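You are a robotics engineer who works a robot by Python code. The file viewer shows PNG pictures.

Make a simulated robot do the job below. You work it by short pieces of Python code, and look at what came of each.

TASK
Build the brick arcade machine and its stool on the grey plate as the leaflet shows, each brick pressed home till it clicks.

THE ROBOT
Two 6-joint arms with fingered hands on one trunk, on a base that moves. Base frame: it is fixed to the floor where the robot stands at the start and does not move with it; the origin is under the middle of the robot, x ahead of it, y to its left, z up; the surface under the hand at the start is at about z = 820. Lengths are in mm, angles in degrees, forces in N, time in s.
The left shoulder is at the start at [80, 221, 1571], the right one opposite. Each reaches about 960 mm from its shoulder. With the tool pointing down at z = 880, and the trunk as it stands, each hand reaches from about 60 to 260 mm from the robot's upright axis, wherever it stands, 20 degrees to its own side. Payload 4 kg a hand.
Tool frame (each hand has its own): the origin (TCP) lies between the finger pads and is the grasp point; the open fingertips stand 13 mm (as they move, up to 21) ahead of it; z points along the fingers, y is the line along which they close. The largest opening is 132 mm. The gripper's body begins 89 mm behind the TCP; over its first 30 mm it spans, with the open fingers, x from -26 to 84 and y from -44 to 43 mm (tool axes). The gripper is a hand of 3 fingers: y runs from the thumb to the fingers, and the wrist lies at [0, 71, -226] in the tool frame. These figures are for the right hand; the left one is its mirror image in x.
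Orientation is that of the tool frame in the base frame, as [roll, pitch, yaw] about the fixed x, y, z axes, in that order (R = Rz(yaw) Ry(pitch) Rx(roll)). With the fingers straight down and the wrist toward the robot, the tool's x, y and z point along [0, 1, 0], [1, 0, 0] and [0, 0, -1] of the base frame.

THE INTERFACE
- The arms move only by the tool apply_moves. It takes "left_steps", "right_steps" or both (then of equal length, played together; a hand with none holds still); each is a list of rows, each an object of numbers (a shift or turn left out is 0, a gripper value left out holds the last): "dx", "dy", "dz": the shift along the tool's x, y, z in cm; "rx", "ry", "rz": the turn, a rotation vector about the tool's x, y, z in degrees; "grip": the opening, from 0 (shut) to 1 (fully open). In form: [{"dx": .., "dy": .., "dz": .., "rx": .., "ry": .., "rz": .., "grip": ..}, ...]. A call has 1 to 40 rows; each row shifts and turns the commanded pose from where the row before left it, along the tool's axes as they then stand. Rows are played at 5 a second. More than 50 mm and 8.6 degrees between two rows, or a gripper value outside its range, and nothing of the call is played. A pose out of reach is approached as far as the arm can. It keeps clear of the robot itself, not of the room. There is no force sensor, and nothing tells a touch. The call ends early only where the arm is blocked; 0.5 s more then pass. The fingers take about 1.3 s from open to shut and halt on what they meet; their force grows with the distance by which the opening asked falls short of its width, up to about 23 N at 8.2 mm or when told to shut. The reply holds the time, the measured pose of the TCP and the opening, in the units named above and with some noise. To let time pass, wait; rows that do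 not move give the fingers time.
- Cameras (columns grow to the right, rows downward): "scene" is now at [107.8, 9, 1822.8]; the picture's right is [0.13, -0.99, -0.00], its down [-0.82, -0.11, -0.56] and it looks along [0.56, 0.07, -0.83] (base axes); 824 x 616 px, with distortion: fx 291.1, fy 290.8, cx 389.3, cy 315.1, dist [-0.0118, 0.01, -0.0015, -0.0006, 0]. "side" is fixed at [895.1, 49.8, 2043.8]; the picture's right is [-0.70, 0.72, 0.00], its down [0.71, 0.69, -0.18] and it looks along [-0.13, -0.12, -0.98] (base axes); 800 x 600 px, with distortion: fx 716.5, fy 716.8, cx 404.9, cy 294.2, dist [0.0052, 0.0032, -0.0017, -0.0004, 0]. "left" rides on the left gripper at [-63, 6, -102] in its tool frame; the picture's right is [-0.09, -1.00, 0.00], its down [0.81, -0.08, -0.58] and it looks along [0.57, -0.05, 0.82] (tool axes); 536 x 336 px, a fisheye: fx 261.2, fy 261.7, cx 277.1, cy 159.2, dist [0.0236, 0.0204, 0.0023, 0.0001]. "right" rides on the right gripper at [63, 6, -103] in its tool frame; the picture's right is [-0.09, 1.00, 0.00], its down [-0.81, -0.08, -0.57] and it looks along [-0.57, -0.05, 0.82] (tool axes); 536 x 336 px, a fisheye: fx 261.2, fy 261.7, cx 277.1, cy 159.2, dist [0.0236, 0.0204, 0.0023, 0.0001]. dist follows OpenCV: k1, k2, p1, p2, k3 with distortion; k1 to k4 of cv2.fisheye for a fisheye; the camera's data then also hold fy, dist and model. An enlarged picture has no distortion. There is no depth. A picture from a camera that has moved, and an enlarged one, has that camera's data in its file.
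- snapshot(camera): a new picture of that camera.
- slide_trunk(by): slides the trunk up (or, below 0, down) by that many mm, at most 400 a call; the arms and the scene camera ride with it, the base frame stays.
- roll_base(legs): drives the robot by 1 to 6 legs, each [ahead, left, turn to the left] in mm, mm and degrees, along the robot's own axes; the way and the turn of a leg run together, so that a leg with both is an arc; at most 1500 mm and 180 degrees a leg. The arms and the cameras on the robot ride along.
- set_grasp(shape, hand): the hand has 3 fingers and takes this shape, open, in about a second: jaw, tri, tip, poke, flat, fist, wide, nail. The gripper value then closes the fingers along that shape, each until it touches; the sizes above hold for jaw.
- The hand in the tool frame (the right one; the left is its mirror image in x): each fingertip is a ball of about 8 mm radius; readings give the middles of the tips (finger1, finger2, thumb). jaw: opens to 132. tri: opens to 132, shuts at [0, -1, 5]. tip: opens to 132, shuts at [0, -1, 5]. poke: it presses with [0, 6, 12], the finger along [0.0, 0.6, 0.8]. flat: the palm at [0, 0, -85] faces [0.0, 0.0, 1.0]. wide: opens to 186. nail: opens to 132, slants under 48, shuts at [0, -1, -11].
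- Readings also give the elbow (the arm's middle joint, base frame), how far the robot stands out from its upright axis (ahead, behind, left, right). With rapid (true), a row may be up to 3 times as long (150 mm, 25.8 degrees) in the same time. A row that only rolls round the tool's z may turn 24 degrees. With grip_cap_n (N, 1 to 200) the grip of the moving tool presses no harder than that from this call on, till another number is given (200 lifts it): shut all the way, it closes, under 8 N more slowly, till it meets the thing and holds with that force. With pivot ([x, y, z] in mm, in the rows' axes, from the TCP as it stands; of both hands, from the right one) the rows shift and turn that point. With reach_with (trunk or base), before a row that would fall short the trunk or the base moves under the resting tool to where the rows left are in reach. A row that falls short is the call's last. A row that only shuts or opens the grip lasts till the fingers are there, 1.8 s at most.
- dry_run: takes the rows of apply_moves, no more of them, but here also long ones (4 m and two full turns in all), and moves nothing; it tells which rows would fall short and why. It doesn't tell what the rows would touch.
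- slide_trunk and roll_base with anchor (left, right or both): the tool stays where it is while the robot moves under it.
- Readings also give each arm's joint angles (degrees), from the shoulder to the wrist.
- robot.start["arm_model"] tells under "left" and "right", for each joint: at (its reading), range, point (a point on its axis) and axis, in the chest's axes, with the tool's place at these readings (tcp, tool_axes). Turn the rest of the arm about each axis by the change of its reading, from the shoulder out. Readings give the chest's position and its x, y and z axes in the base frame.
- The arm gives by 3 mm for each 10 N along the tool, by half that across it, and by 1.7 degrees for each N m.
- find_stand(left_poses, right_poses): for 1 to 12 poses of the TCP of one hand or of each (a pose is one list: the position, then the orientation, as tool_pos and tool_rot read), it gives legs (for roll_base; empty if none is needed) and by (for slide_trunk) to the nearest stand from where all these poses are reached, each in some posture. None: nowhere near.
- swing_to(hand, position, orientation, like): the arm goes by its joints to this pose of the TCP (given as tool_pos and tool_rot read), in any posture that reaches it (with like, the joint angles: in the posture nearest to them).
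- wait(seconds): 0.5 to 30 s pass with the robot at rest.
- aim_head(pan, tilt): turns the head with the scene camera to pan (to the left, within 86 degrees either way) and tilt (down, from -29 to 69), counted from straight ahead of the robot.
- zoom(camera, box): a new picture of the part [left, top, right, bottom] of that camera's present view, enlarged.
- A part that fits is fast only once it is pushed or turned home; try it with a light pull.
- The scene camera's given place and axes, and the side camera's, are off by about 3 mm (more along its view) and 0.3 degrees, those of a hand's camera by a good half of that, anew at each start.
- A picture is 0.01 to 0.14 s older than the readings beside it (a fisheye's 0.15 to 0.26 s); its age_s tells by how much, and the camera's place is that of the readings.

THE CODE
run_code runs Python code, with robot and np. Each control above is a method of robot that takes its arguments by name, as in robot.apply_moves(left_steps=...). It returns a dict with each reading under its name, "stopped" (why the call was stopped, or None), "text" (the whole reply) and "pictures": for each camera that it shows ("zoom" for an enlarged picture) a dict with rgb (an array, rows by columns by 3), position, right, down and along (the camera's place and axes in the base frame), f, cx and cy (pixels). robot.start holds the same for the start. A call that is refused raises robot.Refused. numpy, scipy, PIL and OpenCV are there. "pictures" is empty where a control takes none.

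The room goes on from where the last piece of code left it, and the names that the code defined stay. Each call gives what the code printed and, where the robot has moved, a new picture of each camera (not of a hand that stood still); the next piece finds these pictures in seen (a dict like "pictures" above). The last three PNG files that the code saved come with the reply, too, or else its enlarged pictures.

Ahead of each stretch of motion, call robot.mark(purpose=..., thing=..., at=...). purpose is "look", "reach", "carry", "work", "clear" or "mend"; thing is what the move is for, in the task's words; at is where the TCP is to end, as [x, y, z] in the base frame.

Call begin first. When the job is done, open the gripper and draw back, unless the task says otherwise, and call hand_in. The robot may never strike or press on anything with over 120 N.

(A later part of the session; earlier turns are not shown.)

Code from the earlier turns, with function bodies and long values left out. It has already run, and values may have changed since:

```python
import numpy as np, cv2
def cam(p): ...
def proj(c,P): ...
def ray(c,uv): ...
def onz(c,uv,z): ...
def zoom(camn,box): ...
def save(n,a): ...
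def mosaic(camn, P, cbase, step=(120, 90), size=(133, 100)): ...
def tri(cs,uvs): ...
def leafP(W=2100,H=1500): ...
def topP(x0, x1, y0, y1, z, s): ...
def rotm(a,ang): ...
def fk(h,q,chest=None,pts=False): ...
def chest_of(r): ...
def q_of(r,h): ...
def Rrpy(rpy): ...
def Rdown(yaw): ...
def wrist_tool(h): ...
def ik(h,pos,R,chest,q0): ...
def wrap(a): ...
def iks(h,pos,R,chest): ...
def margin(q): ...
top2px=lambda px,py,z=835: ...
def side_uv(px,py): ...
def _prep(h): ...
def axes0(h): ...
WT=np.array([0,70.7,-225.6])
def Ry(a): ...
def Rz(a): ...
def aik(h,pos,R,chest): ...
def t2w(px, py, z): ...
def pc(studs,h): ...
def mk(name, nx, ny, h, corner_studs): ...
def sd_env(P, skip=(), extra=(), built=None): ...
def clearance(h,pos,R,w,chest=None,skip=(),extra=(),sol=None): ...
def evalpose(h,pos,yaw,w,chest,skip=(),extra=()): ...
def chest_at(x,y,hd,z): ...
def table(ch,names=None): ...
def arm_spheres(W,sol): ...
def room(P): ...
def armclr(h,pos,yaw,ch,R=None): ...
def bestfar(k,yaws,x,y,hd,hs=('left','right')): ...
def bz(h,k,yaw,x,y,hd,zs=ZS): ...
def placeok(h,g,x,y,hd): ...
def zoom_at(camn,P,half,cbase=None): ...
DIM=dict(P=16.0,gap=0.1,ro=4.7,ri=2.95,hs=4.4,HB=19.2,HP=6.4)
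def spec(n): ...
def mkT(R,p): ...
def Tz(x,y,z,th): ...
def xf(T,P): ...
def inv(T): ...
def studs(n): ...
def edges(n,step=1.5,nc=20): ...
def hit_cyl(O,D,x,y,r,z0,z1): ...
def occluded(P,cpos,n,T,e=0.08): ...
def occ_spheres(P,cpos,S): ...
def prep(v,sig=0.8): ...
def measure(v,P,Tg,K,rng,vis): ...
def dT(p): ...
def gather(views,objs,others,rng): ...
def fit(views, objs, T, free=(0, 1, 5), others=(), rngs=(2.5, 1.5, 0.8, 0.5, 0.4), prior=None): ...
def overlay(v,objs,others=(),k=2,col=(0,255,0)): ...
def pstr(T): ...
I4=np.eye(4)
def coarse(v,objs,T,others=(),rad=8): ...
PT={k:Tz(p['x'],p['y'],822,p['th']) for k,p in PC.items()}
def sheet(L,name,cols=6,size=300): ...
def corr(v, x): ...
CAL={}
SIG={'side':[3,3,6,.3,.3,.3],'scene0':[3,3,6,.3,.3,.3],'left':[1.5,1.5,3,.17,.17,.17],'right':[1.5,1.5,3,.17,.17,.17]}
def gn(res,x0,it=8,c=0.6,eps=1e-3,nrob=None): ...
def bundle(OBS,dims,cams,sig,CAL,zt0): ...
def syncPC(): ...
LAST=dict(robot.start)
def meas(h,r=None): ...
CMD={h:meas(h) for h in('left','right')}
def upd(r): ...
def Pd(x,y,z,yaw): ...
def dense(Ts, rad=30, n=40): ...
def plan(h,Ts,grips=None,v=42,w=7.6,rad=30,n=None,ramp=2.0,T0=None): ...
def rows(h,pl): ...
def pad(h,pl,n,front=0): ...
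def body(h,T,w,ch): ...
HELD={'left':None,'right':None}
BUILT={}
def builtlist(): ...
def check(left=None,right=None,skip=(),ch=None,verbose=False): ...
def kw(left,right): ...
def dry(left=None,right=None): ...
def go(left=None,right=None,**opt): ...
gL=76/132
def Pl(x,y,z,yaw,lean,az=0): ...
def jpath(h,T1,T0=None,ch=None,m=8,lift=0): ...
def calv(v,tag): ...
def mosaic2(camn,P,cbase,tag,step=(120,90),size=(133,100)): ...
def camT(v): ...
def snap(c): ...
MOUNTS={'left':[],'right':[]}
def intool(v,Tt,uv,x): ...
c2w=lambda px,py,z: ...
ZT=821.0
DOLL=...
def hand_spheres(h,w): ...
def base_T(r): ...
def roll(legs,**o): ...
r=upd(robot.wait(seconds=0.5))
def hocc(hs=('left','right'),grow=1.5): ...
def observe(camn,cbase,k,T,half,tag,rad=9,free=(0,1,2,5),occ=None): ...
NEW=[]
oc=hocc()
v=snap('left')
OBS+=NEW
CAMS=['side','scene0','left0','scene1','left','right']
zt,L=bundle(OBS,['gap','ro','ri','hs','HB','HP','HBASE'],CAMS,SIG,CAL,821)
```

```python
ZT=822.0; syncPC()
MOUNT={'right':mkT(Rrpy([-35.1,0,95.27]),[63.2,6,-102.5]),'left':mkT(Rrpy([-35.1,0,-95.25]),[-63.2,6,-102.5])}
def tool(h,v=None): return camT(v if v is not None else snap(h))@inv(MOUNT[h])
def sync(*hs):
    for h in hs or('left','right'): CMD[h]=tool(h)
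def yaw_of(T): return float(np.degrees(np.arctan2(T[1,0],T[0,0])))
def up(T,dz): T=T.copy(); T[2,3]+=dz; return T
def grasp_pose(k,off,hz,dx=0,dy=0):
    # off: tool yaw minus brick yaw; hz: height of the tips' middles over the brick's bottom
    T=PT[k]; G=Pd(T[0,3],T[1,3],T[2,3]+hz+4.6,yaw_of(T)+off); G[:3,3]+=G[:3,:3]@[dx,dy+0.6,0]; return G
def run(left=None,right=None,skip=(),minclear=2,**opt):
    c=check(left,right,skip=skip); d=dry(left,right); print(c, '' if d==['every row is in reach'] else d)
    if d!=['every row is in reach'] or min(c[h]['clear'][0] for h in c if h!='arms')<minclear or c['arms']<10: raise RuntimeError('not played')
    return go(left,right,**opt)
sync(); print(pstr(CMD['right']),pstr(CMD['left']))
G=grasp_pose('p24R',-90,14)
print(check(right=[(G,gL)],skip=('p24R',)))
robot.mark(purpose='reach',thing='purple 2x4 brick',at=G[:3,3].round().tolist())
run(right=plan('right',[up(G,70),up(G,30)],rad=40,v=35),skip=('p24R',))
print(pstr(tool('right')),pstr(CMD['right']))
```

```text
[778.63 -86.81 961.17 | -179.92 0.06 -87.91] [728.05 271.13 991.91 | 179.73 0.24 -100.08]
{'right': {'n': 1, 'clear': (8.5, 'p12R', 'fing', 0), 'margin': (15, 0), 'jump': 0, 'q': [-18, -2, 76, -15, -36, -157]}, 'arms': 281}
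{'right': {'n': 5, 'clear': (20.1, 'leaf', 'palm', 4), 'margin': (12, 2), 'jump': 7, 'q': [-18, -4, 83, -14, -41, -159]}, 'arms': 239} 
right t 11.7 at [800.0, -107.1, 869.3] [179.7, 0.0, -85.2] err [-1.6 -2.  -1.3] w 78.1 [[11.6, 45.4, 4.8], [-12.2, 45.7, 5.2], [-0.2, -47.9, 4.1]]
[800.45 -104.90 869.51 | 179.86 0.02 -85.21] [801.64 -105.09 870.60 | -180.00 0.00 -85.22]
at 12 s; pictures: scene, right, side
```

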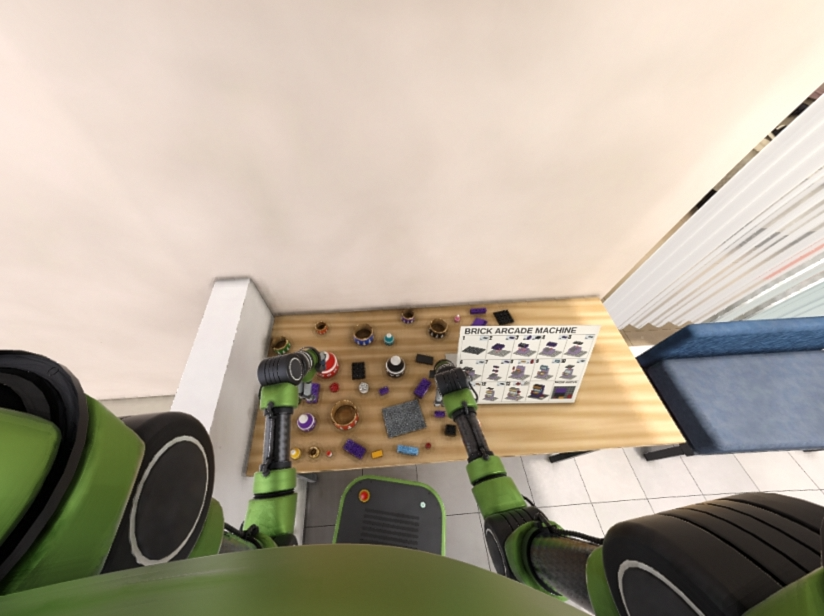

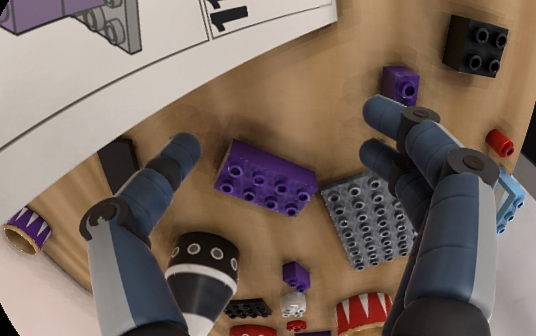

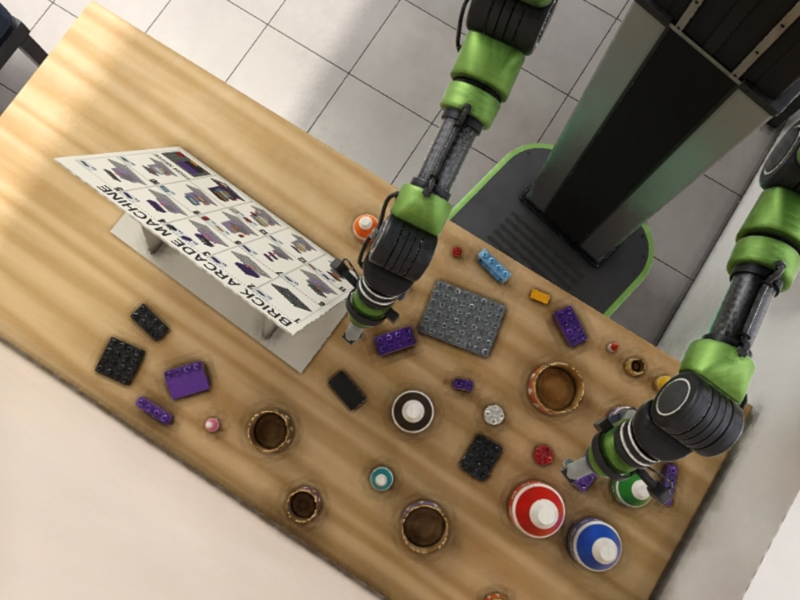

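```python
CS=seen['side']
now=mosaic2('side',topP(550,960,-260,150,ZT+10,3),CS,'side'); save('a.png',now)
def locate(camn,k,T,half=None,rad=6,ths=(0,),free=(0,1,5),others=(),occ=None,cb=None):
    cb=cb if cb is not None else snap(camn); c=xf(T,[0,0,spec(k)[2]/2])
    if half is None:
        half=66 if camn in('side','scene') else max(44,1.25*cb['f']*(np.hypot(*spec(k)[:2])*8+rad)/np.linalg.norm(c-cb['position']))
    v=calv(zoom_at(camn,c,half,cb),camn); v['occ']=hocc() if occ is None else occ
    T1,s=max((coarse(v,[(k,I4)],T@Tz(0,0,0,t),others,rad=rad) for t in ths),key=lambda a:a[1])
    T1,inf=fit([v],[(k,I4)],T1,free=(0,1,5),rngs=(2,1.5,1),others=others); T1,inf=fit([v],[(k,I4)],T1,free=free,rngs=(1,0.6,0.4,0.3),others=others,prior=[5,5,5,2,2,5])
    return dict(cam=camn,k=k,v=v,T=T1,inf=inf,s=s)
c=onz(calv(CS,'side'),(395,341),ZT+20); print(c)
o1=locate('side','p24R',Tz(c[0],c[1],ZT,-28),ths=(-8,-4,0,4,8)); print(pstr(o1['T']),o1['inf'],o1['s'])
o2=locate('right','p24R',o1['T'],free=range(6),rad=3); print(pstr(o2['T']),o2['inf'],o2['s'])
L=[o1,o2]
for k in('plate','p12R','p12L','ktile'):
    o=locate('right' if k in('plate',) else 'side',k,PT[k],rad=3); L.append(o); print(k,pstr(o['T']),pstr(PT[k]),round(o['s'],1))
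sheet(L,'b.png',cols=3,size=450)
```

```text
[809.25073804 -52.8954373  842.        ]
[808.64 -53.84 822.00 | 0.00 0.00 -27.45] {'n': 512, 'nvis': 512, 'med': 0.0, 'sd': [0.05, 0.04, 0.11]} 7.935003674696766
[809.70 -53.01 821.66 | 0.15 -0.03 -27.46] {'n': 531, 'nvis': 537, 'med': 0.01, 'sd': [0.07, 0.13, 0.14, 0.2, 0.16, 0.12]} 7.767351607219454
plate [701.10 1.38 822.00 | 0.00 0.00 -67.37] [699.96 0.89 822.00 | 0.00 0.00 -67.36] 7.8
code19:19: RuntimeWarning: invalid value encountered in scalar divide
  return T,float(S.max()/len(U))
numpy/_core/fromnumeric.py:3860: RuntimeWarning: Mean of empty slice.
  return _methods._mean(a, axis=axis, dtype=dtype,
numpy/_core/_methods.py:144: RuntimeWarning: invalid value encountered in scalar divide
  ret = ret.dtype.type(ret / rcount)
p12R [726.96 -121.29 822.00 | 0.00 0.00 -84.69] [727.06 -117.27 822.00 | 0.00 0.00 -84.69] nan
p12L [781.71 79.37 822.00 | 0.00 0.00 -56.75] [781.70 79.38 822.00 | 0.00 0.00 -56.77] 7.6
ktile [924.94 -54.33 822.00 | 0.00 0.00 -94.99] [924.76 -54.22 822.00 | 0.00 0.00 -94.91] 6.6
at 12 s; pictures: a.png, b.png
```

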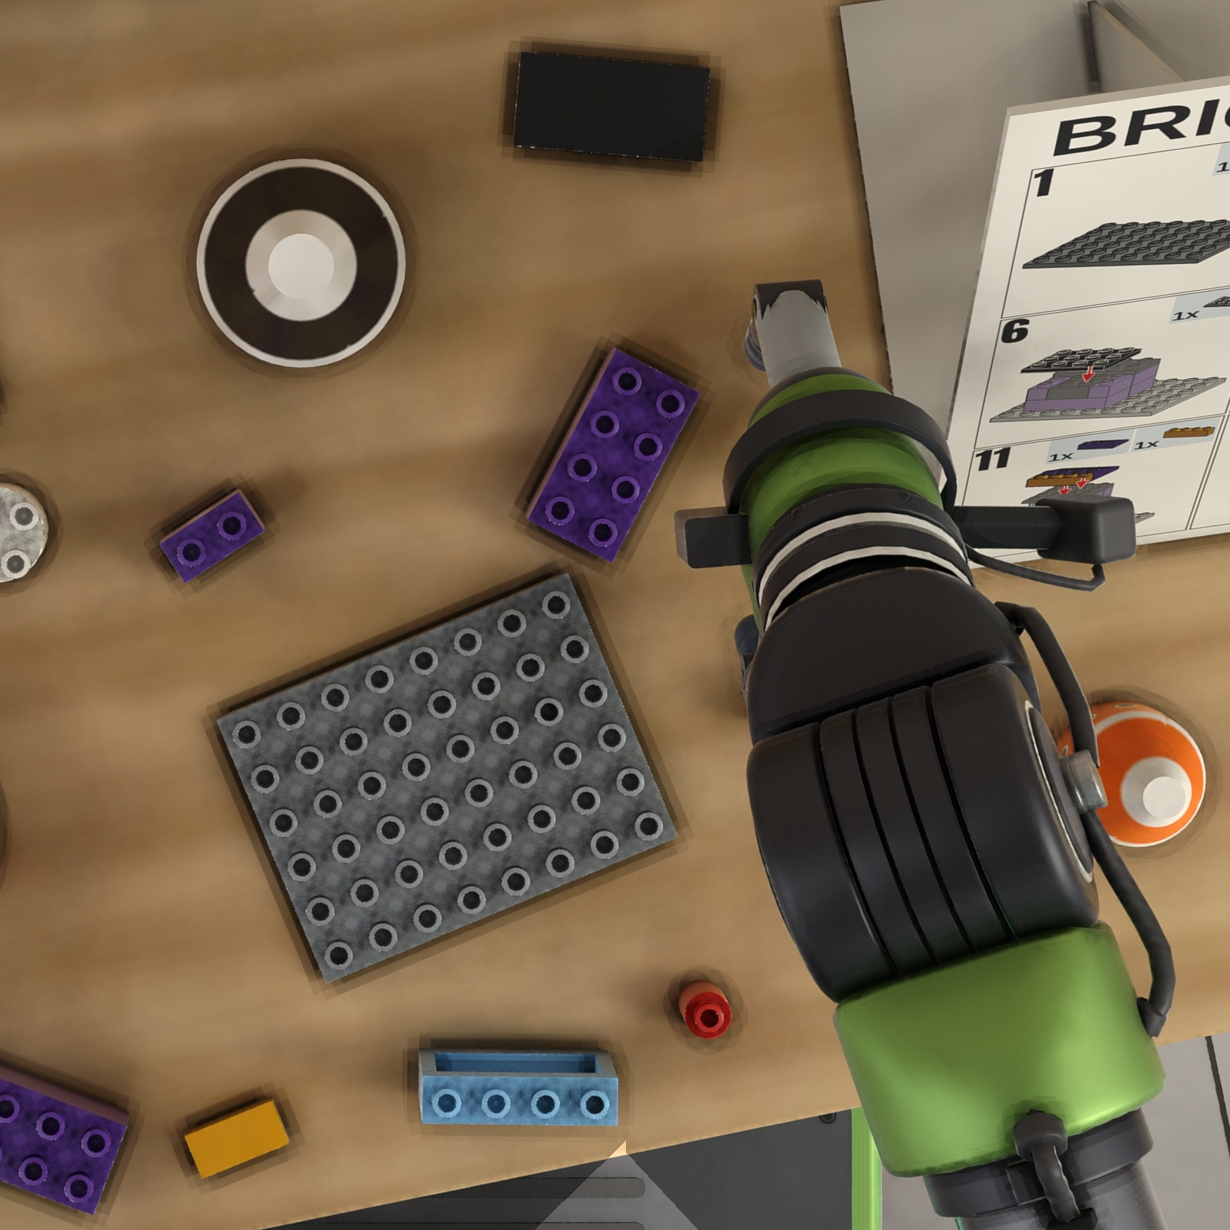

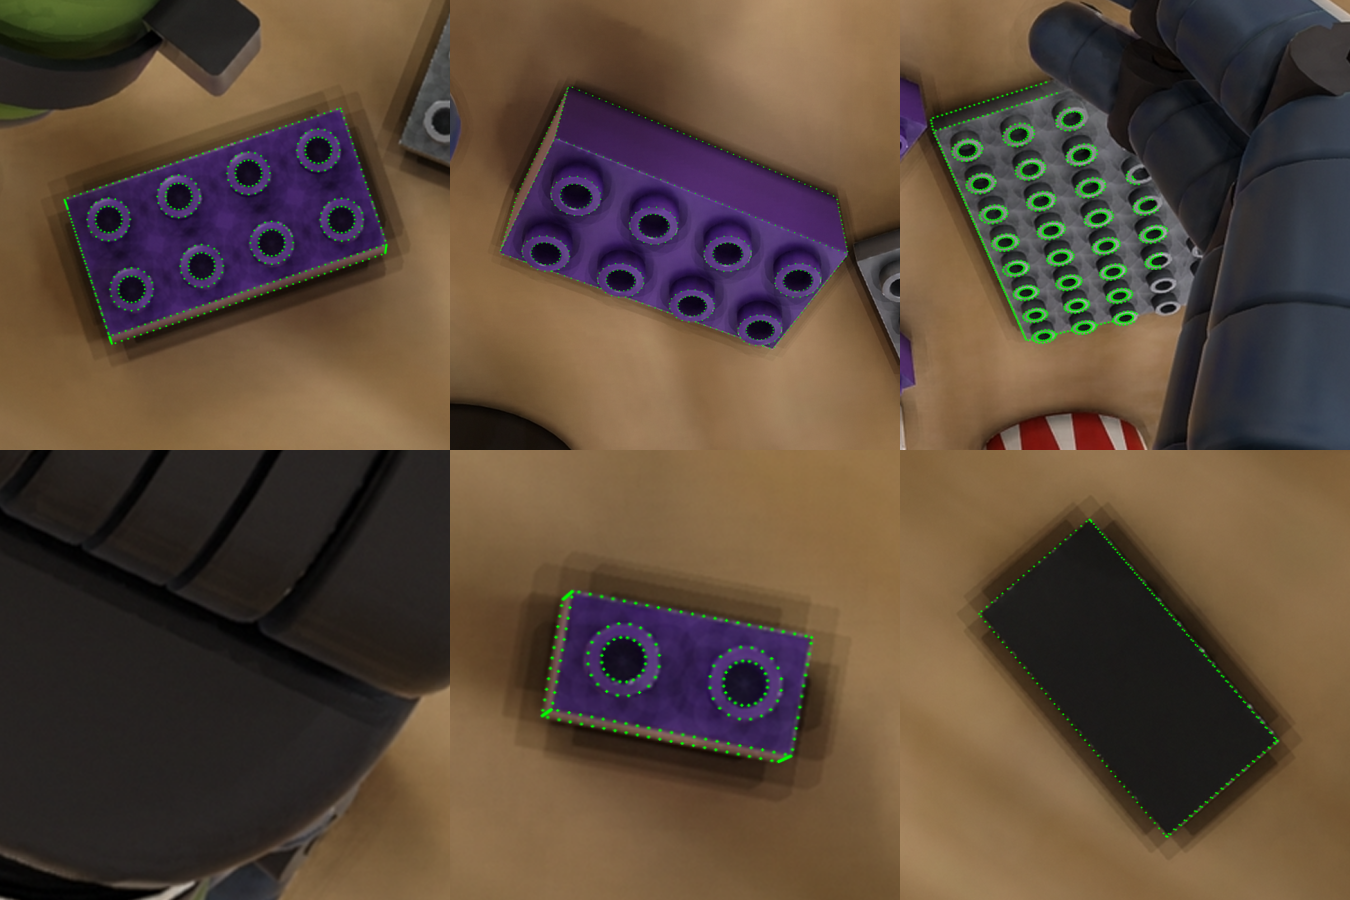

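```python
PT['p24R']=o1['T']; syncPC()
_hs=hand_spheres
def hand_spheres(h,w):
    m=1 if h=='right' else -1
    return np.vstack([_hs(h,w),[(-m*38,0,-122,13),(0,0,-125,38)]])
def body(h,T,w,ch):
    S=hand_spheres(h,w); P=xf(T,S[:,:3]); r=S[:,3]; lab=['fing']*18+['palm']*6+['cam']*2+['link']*3+['tab','ring']; s=aik(h,T[:3,3],T[:3,:3],ch); q=None
    if s:
        P2,r2=arm_spheres(xf(T,WT),s); P=np.vstack([P,P2]); r=np.r_[r,r2]; lab+=['wrist']*2+['fore']*10+['upper']*2; q=s[0][0]
    return P,r,lab,q
def sd_piece(P,k,T):
    nx,ny,h,t=spec(k); Q=xf(inv(T),P); dz=np.maximum(np.maximum(Q[:,2]-h,-Q[:,2]),0)
    if t=='r': d=np.hypot(np.maximum(np.hypot(Q[:,0],Q[:,1])-nx*8,0),dz)
    else: d=np.sqrt(np.maximum(np.abs(Q[:,0])-nx*8,0)**2+np.maximum(np.abs(Q[:,1])-ny*8,0)**2+dz**2)
    for x,y in studs(k): d=np.minimum(d,np.hypot(np.maximum(np.hypot(Q[:,0]-x,Q[:,1]-y)-DIM['ro'],0),np.maximum(np.maximum(Q[:,2]-h-DIM['hs'],h-Q[:,2]),0)))
    return d
def sd_env(P,skip=(),extra=()):
    P=np.atleast_2d(P); D=room(P)
    for i,(x,y,r,h,cone) in enumerate(DOLL):
        rr=np.hypot(P[:,0]-x,P[:,1]-y); zz=P[:,2]-ZT
        if rr.min()>200: continue
        prof=[(r*(1-0.7*t),h*(0.42+0.58*t)) for t in np.linspace(0,1,9)] if cone else [(r,h)]
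        D['doll%d'%i]=np.min([np.hypot(np.maximum(rr-ri,0),np.maximum(zz-hi,0)) for ri,hi in prof],0)
    for k,T in [(k,T) for k,T in PT.items() if k not in skip]+[(b['name'],PT['plate']@BUILT[b['name']]) for b in extra]:
        if np.linalg.norm(P-T[:3,3],axis=1).min()<150: D[k]=sd_piece(P,k,T)
    return D
g=72/132
for hz in(14.5,15.5):
    G=grasp_pose('p24R',-90,hz,dy=-1); print(hz,check(right=[(G,g)],skip=('p24R',)))
G=grasp_pose('p24R',-90,15.3,dy=-1)
sync('right')
robot.mark(purpose='reach',thing='purple 2x4 brick',at=G[:3,3].round().tolist())
run(right=plan('right',[up(G,24)],[g],v=25),skip=())
print(pstr(tool('right')),pstr(CMD['right']))
o2=locate('right','p24R',PT['p24R'],free=range(6),rad=3); print(pstr(o2['T']),o2['inf'],o2['s']); print('in tool',pstr(inv(tool('right'))@o2['T']))
sheet([o2],'b.png',cols=1,size=600)
```

```text
14.5 {'right': {'n': 1, 'clear': (-0.7, 'plate', 'fing', 0), 'margin': (59, 0), 'jump': 0, 'q': [-30, 6, 67, -41, -56, -104]}, 'arms': 188}
15.5 {'right': {'n': 1, 'clear': (-0.1, 'plate', 'fing', 0), 'margin': (59, 0), 'jump': 0, 'q': [-30, 6, 67, -41, -56, -104]}, 'arms': 188}
{'right': {'n': 7, 'clear': (13.7, 'p24R', 'fing', 4), 'margin': (16, 0), 'jump': 11, 'q': [-30, 5, 73, -39, -60, -107]}, 'arms': 182} 
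right t 13.4 at [808.0, -54.0, 868.3] [-179.9, 0.1, -117.3] err [-1.   0.   2.4] w 72.2 [[12.5, 43.9, 5.1], [-11.6, 44.1, 4.9], [0.2, -44.9, 4.8]]
[809.84 -53.39 867.40 | 179.97 0.18 -117.33] [809.00 -54.03 865.90 | 180.00 0.00 -117.45]
[809.79 -52.09 822.19 | 0.19 -0.04 -27.81] {'n': 517, 'nvis': 517, 'med': 0.01, 'sd': [0.09, 0.1, 0.16, 0.22, 0.28, 0.15]} 7.603921564213811
in tool [-0.99 0.61 45.21 | -179.99 0.07 -89.52]
at 13 s; pictures: scene, right, side, b.png
```

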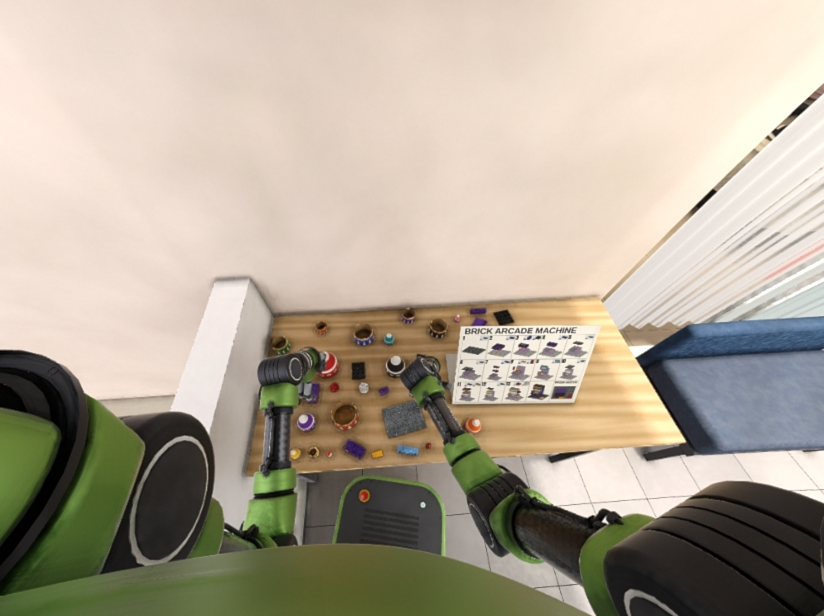

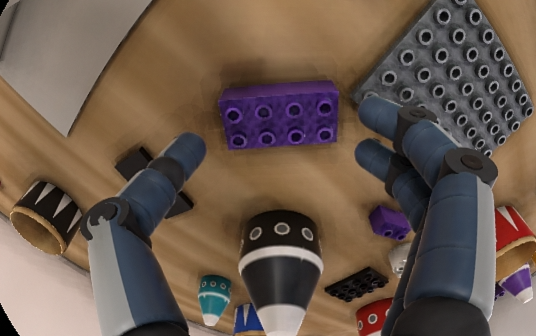

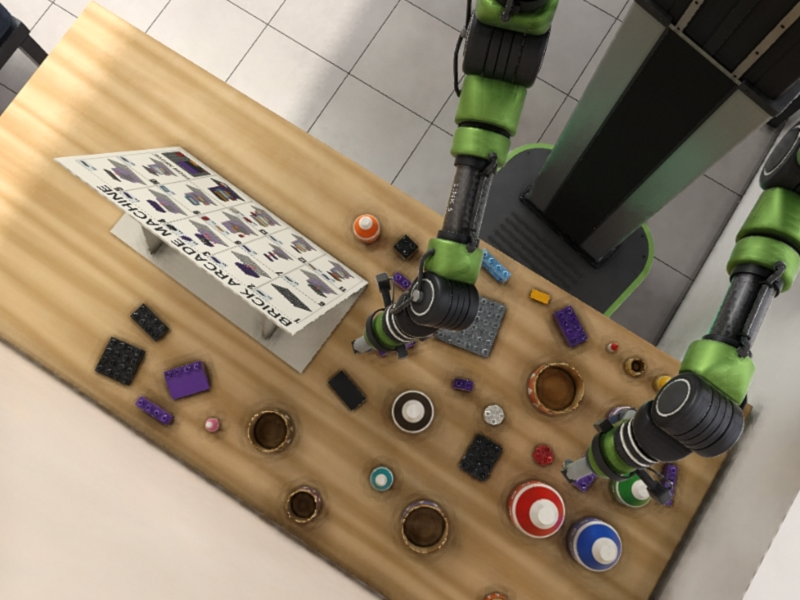

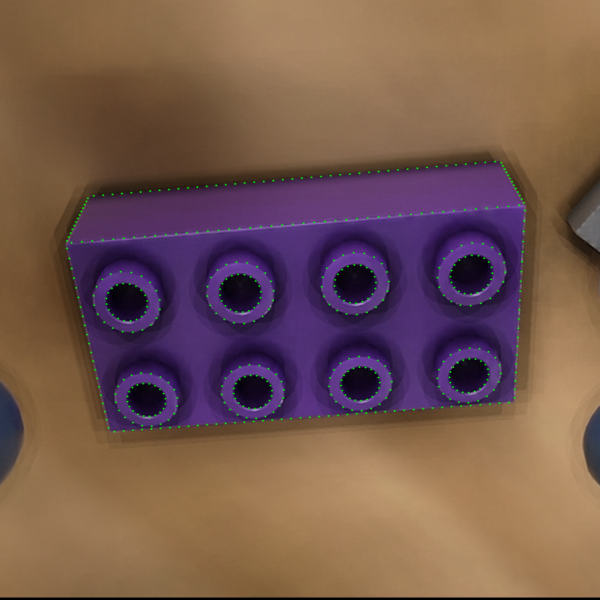

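```python
def hold(pl,n=1,g=None): return list(pl)+[(pl[-1][0],g)]*n
sync('right'); PT['p24R']=o2['T']
G=grasp_pose('p24R',-90,15.3,dy=-1)
robot.mark(purpose='reach',thing='purple 2x4 brick',at=G[:3,3].round().tolist())
run(right=hold(plan('right',[G],v=12),1),skip=('p24R',),minclear=-2)
o3=locate('right','p24R',PT['p24R'],free=range(6),rad=3); print(pstr(o3['T']),o3['inf'],o3['s']); print('in tool',pstr(inv(tool('right'))@o3['T']),pstr(tool('right')))
sheet([o3],'b.png',cols=1,size=700)
```

```text
{'right': {'n': 6, 'clear': (-0.7, 'plate', 'fing', 4), 'margin': (55, 0), 'jump': 2, 'q': [-30, 6, 67, -41, -57, -104]}, 'arms': 182} 
right t 14.8 at [807.9, -54.4, 842.5] [-180.0, 0.1, -117.7] err [-2.2 -2.1  0.4] w 72.2 [[12.5, 43.9, 5.1], [-11.6, 44.1, 4.9], [0.2, -44.9, 4.8]]
[809.84 -53.81 820.43 | 0.08 -0.13 -27.44] {'n': 517, 'nvis': 517, 'med': 0.04, 'sd': [0.08, 0.1, 0.13, 0.2, 0.27, 0.17]} 7.5268823897664
in tool [0.09 -0.45 21.89 | -179.95 0.21 -90.28] [809.51 -53.54 842.32 | 179.92 0.03 -117.73]
at 15 s; pictures: scene, right, side, b.png
```

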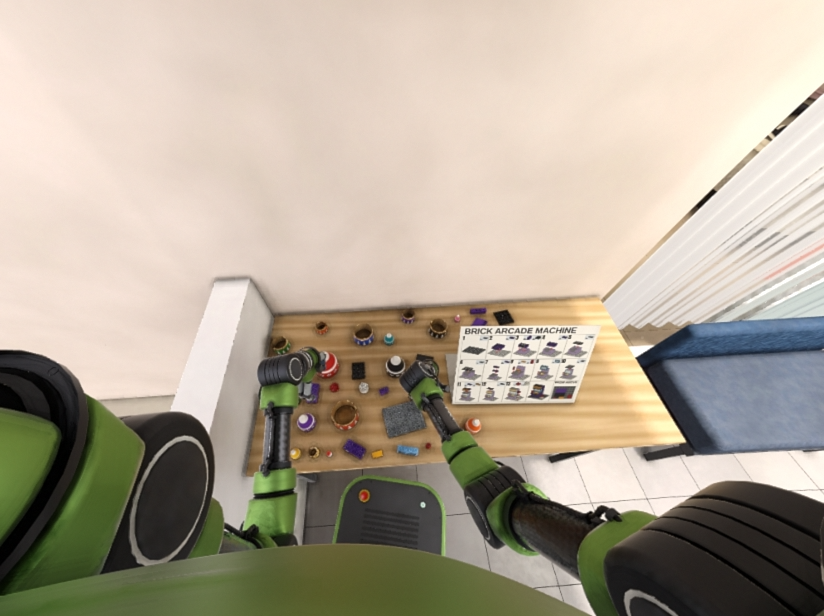

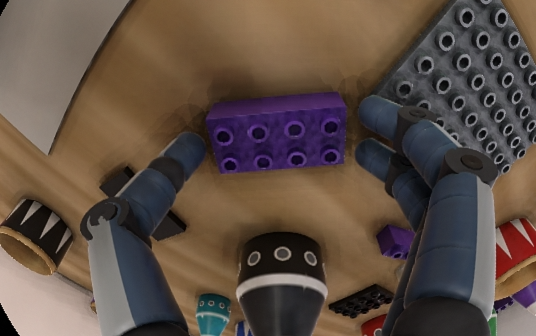

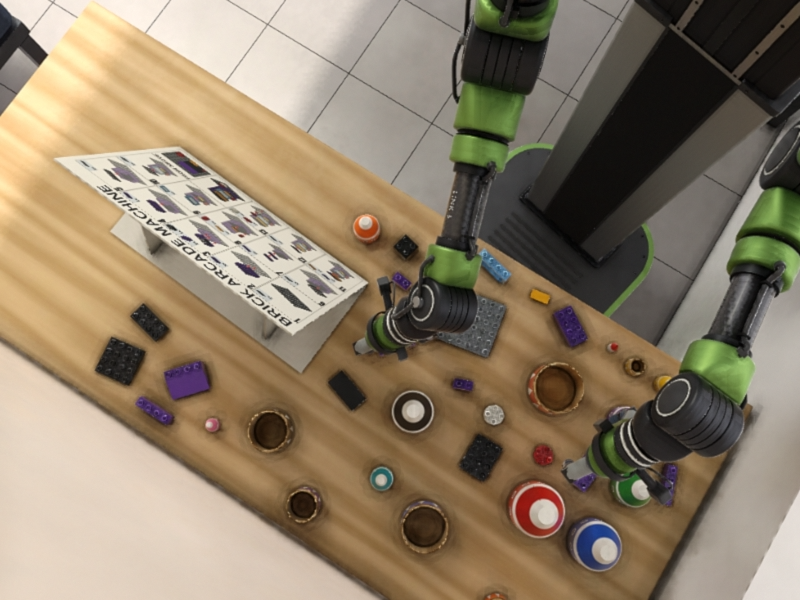

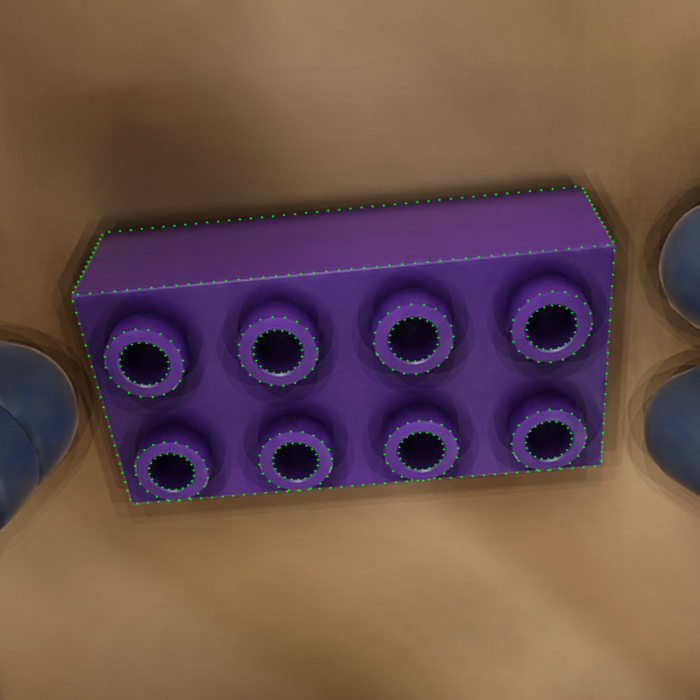

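```python
robot.mark(purpose='reach',thing='purple 2x4 brick',at=G[:3,3].round().tolist())
r=go(right=[(CMD['right'],0.0),(CMD['right'],None)])
o3=locate('right','p24R',PT['p24R'],free=range(6),rad=3); print(pstr(o3['T']),o3['inf'],o3['s']); print('in tool',pstr(inv(tool('right'))@o3['T']),pstr(tool('right')))
o4=locate('right','plate',PT['plate'],rad=3,free=(0,1,2,5)); print(pstr(o4['T']),o4['inf'])
sheet([o3,o4],'b.png',cols=2,size=700)
```

```text
right t 16.2 at [807.8, -54.6, 842.4] [-180.0, 0.1, -117.7] err [-2.3 -2.3  0.3] w 57.9 [[12.1, 37.4, 5.3], [-11.6, 37.8, 5.6], [0.2, -36.9, 3.3]]
[808.30 -53.46 822.61 | 0.06 -0.70 -27.48] {'n': 477, 'nvis': 478, 'med': 0.03, 'sd': [0.09, 0.1, 0.13, 0.19, 0.28, 0.17]} 7.453637104778201
in tool [0.26 1.13 19.60 | -179.96 0.75 -90.25] [809.44 -53.77 842.22 | 179.94 0.02 -117.72]
[700.29 0.65 822.22 | 0.00 0.00 -67.30] {'n': 1418, 'nvis': 1418, 'med': 0.06, 'sd': [0.08, 0.05, 0.08, 0.04]}
at 16 s; pictures: scene, right, side, b.png
```

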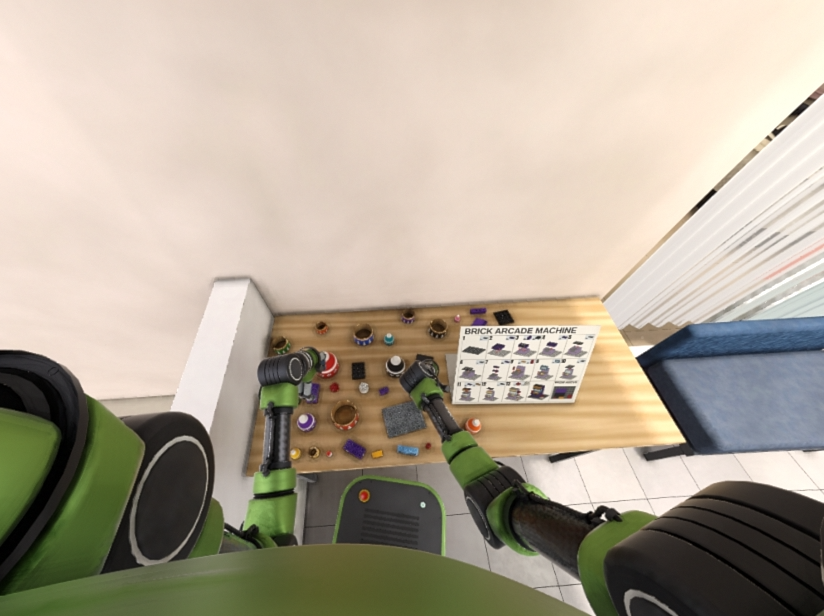

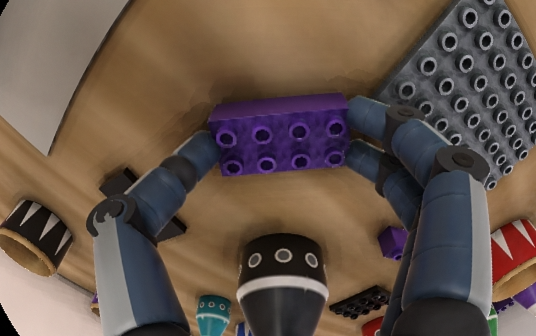

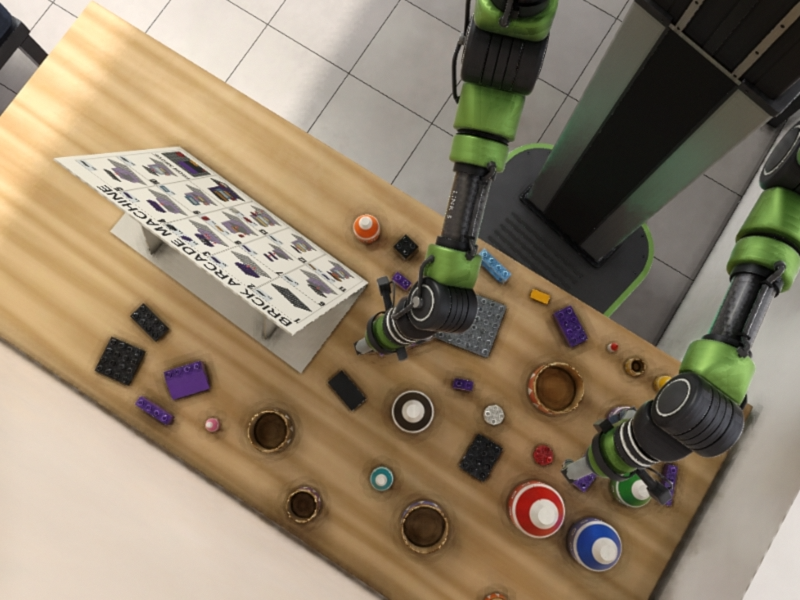

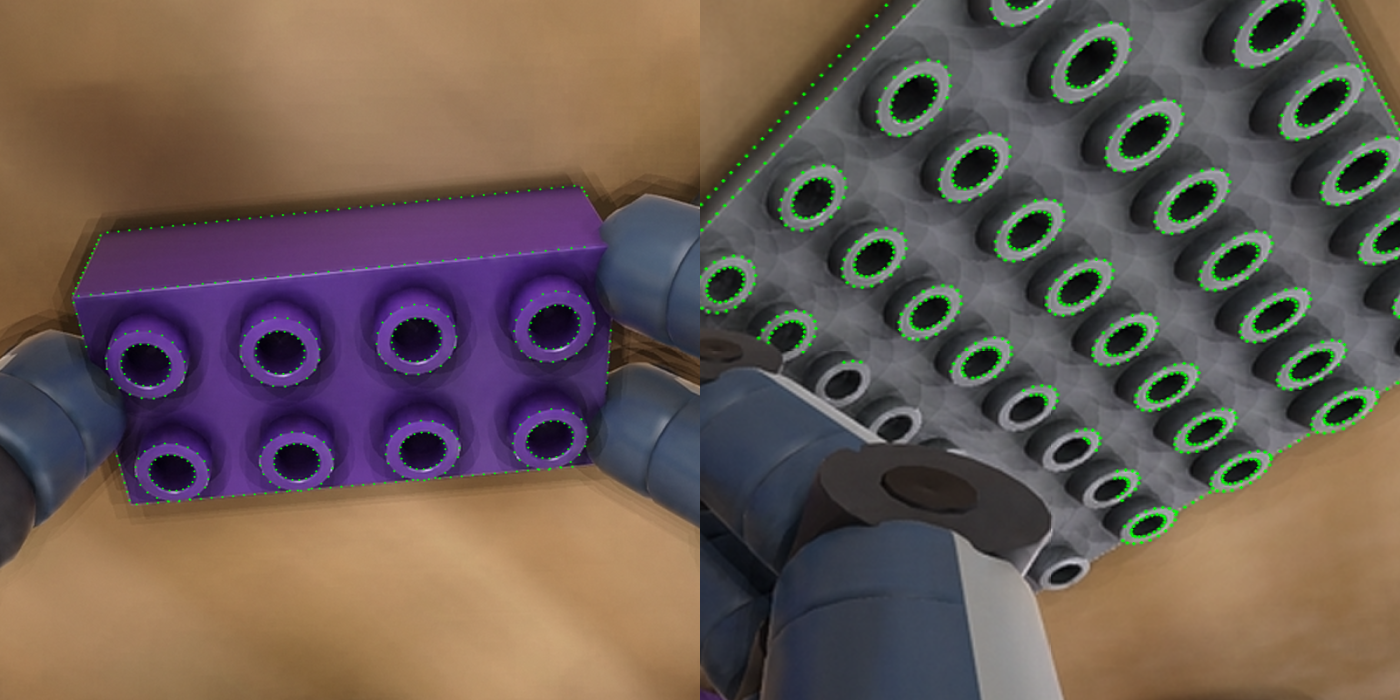

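```python
TG={'p24R':(-16,-16,6.4,0),'p24L':(-16,16,6.4,0),'p24F':(-16,16,25.6,0),'k22':(-16,-16,25.6,0),'p12L':(-40,-16,25.6,90),'p12R':(8,-16,25.6,90),
'k24':(-16,16,44.8,0),'k34':(-16,-24,44.8,0),'p14R':(-16,24,51.2,0),'p14L':(-16,24,70.4,0),'otile':(0,-40,51.2,0),'r11':(-40,-40,51.2,0),'win':(-16,-8,51.2,0),
'k44':(-16,0,89.6,0),'slope':(-16,8,96,0),'o14':(-16,-24,96,0),'ktile':(-16,-16,115.2,0),'w22':(48,-32,6.4,0),'r22':(48,-32,25.6,0)}
TGT={}
def choose(h,k,yaw):
    # picks the brick's symmetric turn that puts the tool nearest to this yaw
    G=HELD[h][1]; nx,ny,hh,t=spec(k); x,y,z,th=TG[k]; opts=[0] if t=='s' else [0,90,180,270] if nx==ny else [0,180]
    TGT[k]=min((Tz(x,y,z,th+o) for o in opts),key=lambda T:abs(wrap(yaw_of(PT['plate']@T@inv(G))-yaw)))
def place_pose(h,dz=0,du=0,dv=0):
    k,G=HELD[h]; return PT['plate']@Tz(du,dv,dz,0)@TGT[k]@inv(G)
def assembly(): return [('plate',I4)]+list(BUILT.items())
def views_of(h,pts,half,cb):
    V=[]; oc=hocc2()
    for P in pts: v=calv(zoom_at(h,P,half,cb),h); v['occ']=oc; V.append(v)
    return V
def hocc2(grow=1.0):
    L=[]
    for h in('left','right'):
        P,rr,lab,q=body(h,tool(h),LAST[h+'_gripper_width'],chest_of(LAST)); m=np.array([l!='cam' for l in lab]); S=np.c_[P,rr+grow]
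        F=S[:18].reshape(6,3,4); L+=[S[m],((F[1:]+F[:-1])/2).reshape(-1,4)]
    return np.vstack(L)
def see(h,name='b.png',half=78,gprior=(3,3,3,3,3,3),pfree=range(6),show=True,rad=2.5):
    cb=snap(h); Tt=tool(h,cb); k,G=HELD[h]; Tb=Tt@G; c=xf(Tb,[0,0,spec(k)[2]/2])
    V=views_of(h,[c],half,cb); Vw=views_of(h,[c],150,cb); Vw[0]['w']=1.5
    Tp=PT['plate']; A=assembly()
    Tb,s=coarse(V[0],[(k,I4)],Tb,rad=1.5) if rad>2 else (Tb,0)
    Tb,ib=fit(V,[(k,I4)],Tb,free=range(6),rngs=(1.5,1,0.6,0.4,0.3,0.25),prior=gprior)
    Tp,ip=fit(V+Vw,A,Tp,free=pfree,rngs=(rad,1.5,0.8,0.5,0.35,0.3),others=[(k,Tb)],prior=(3,3,3,0.4,0.4,3))
    HELD[h]=(k,inv(Tt)@Tb); PT['plate']=Tp; CMDN=Tt
    E=inv(Tz(*TG[k][:3],0))@inv(Tp)@Tb@inv(mkT(TGT[k][:3,:3],[0,0,0]))
    print('off target',pstr(E),'| in hand',pstr(HELD[h][1]),'| plate',pstr(Tp)); print('   tool',pstr(Tt),'cmd',pstr(CMD[h]),'n',ib['n'],ib['med'],ib['sd'],ip['n'],ip['med'])
    if show:
        AA=[(n,Tp@T) for n,T in A]; a=overlay(V[0],[(k,Tb)],AA,k=1.7); w=dict(V[0]); w['rgb']=V[0]['rgb']
        b=overlay(V[0],AA,[(k,Tb)],k=1.7,col=(255,255,0)); raw=cv2.resize(V[0]['rgb'],None,fx=1.7,fy=1.7,interpolation=cv2.INTER_CUBIC)
        ov=np.where((a!=raw).any(2,keepdims=True),a,b); save(name,np.hstack([raw,ov]))
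    see.V=V+Vw; see.E=E
    return Tt
HELD['right']=('p24R',inv(tool('right'))@o3['T']); PT['plate']=Tz(*PT['plate'][:2,3],ZT,yaw_of(PT['plate'])); choose('right','p24R',-157)
sync('right'); P=place_pose('right',9); print(pstr(P))
robot.mark(purpose='carry',thing='purple 2x4 brick',at=place_pose('right')[:3,3].round().tolist())
r=run(right=hold(plan('right',[up(CMD['right'],45),up(P,28),P],rad=25,v=30,ramp=3),3),skip=('p24R',),minclear=-2)
Tt=see('right')
```

```text
[679.82 8.32 856.99 | 179.25 -0.05 -157.61]
{'right': {'n': 14, 'clear': (5.6, 'plate', 'held', 10), 'margin': (17, 8), 'jump': 9, 'q': [-49, 3, 74, -35, -96, -60]}, 'arms': 113} 
right t 19.1 at [677.2, 9.2, 856.7] [179.7, -0.2, -157.7] err [-2.6  0.9 -0.3] w 57.5 [[12.1, 37.4, 5.3], [-11.6, 37.8, 5.6], [0.2, -36.9, 3.3]]
off target [-0.87 -0.73 8.52 | -0.10 -0.40 -0.17] | in hand [0.20 1.09 19.61 | 179.98 0.82 -90.25] | plate [699.18 0.96 821.76 | 0.09 0.01 -67.26]
   tool [677.86 8.96 856.26 | 179.57 0.00 -157.68] cmd [679.82 8.32 856.99 | 179.25 -0.05 -157.61] n 477 0.0 [0.07, 0.08, 0.11, 0.18, 0.21, 0.14] 2194 0.17
at 19 s; pictures: scene, right, side, b.png
```

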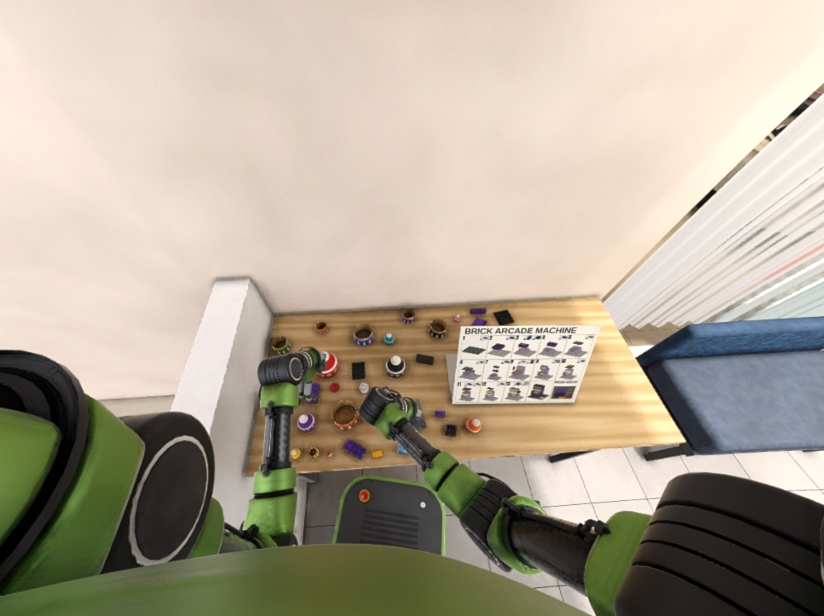

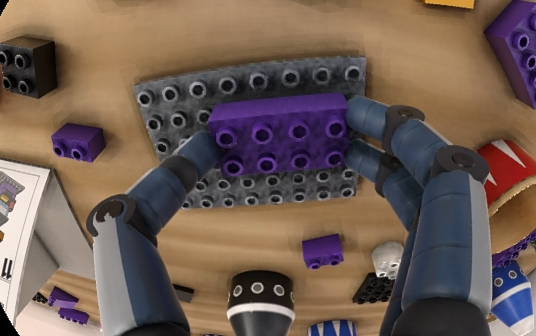

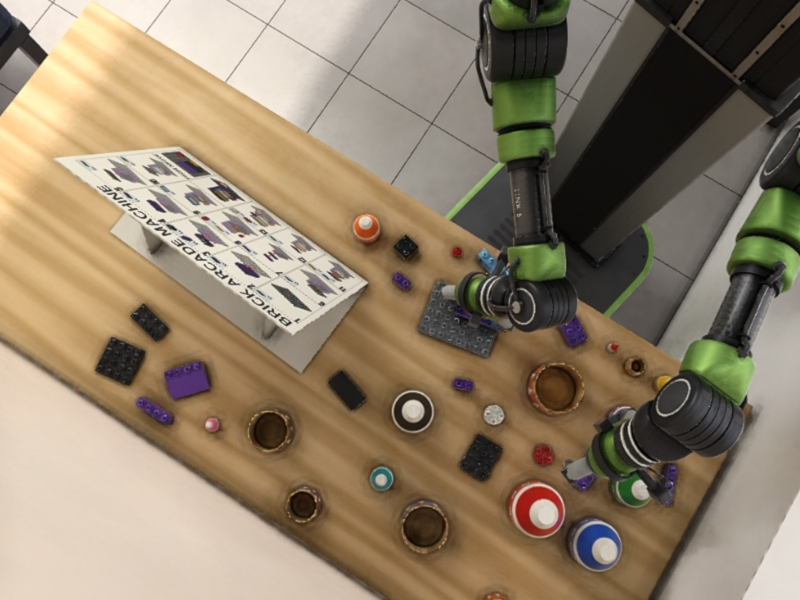

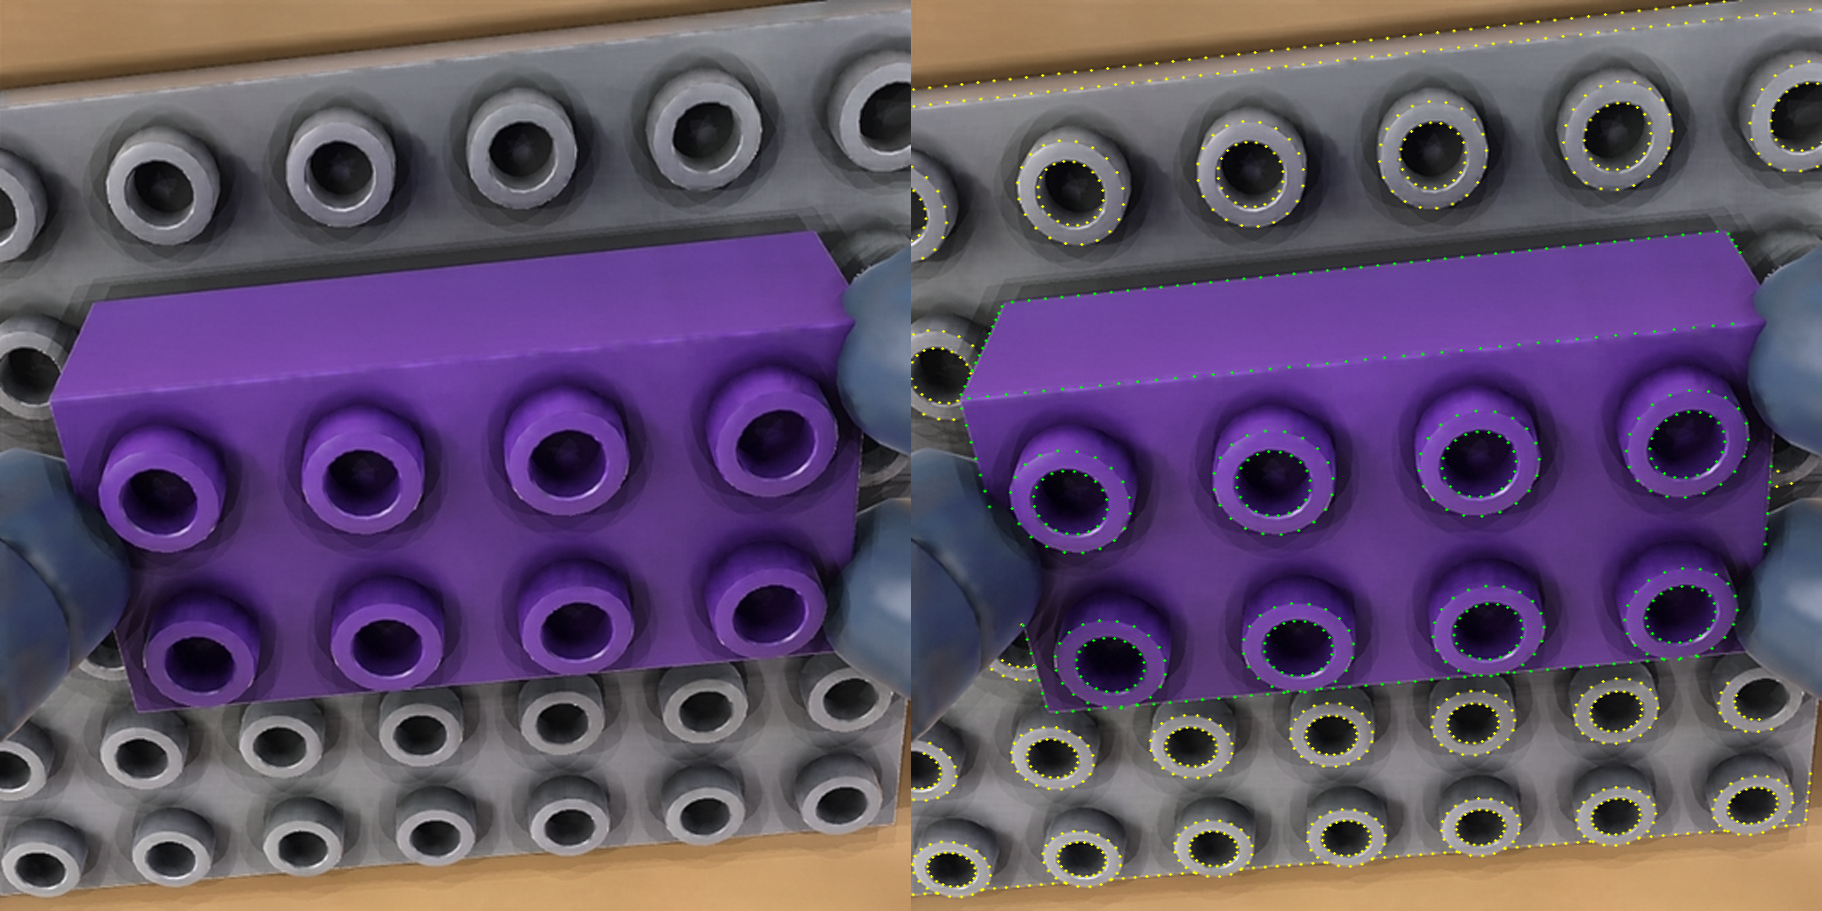

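```python
def step_to(h,T,n=2,settle=3,Tt=None):
    # the commanded pose is shifted by what the hand still lacks
    Tt=tool(h) if Tt is None else Tt; CMD[h]=Tt
    return hold(plan(h,[T],n=n,ramp=1),settle)
r=go(right=step_to('right',place_pose('right',4.8),Tt=Tt))
Tt=see('right',show=False,rad=1.5)
```

```text
right t 20.2 at [679.6, 7.9, 852.2] [179.0, 0.1, -157.7] err [ 0.7 -0.4 -0.3] w 57.5 [[12.1, 37.4, 5.3], [-12.2, 36.8, 4.9], [0.2, -36.9, 3.3]]
off target [0.30 0.66 3.87 | -0.21 0.13 -0.18] | in hand [0.26 1.10 19.60 | 179.83 0.79 -90.24] | plate [699.84 -0.07 823.13 | 0.08 -0.00 -67.29]
   tool [680.39 7.27 852.96 | 179.08 0.04 -157.71] cmd [678.90 8.31 852.53 | 179.18 0.10 -157.51] n 475 0.01 [0.07, 0.08, 0.11, 0.18, 0.23, 0.15] 2131 0.15
at 20 s; pictures: scene, right, side, 281_zoom.png, 284_zoom.png
```

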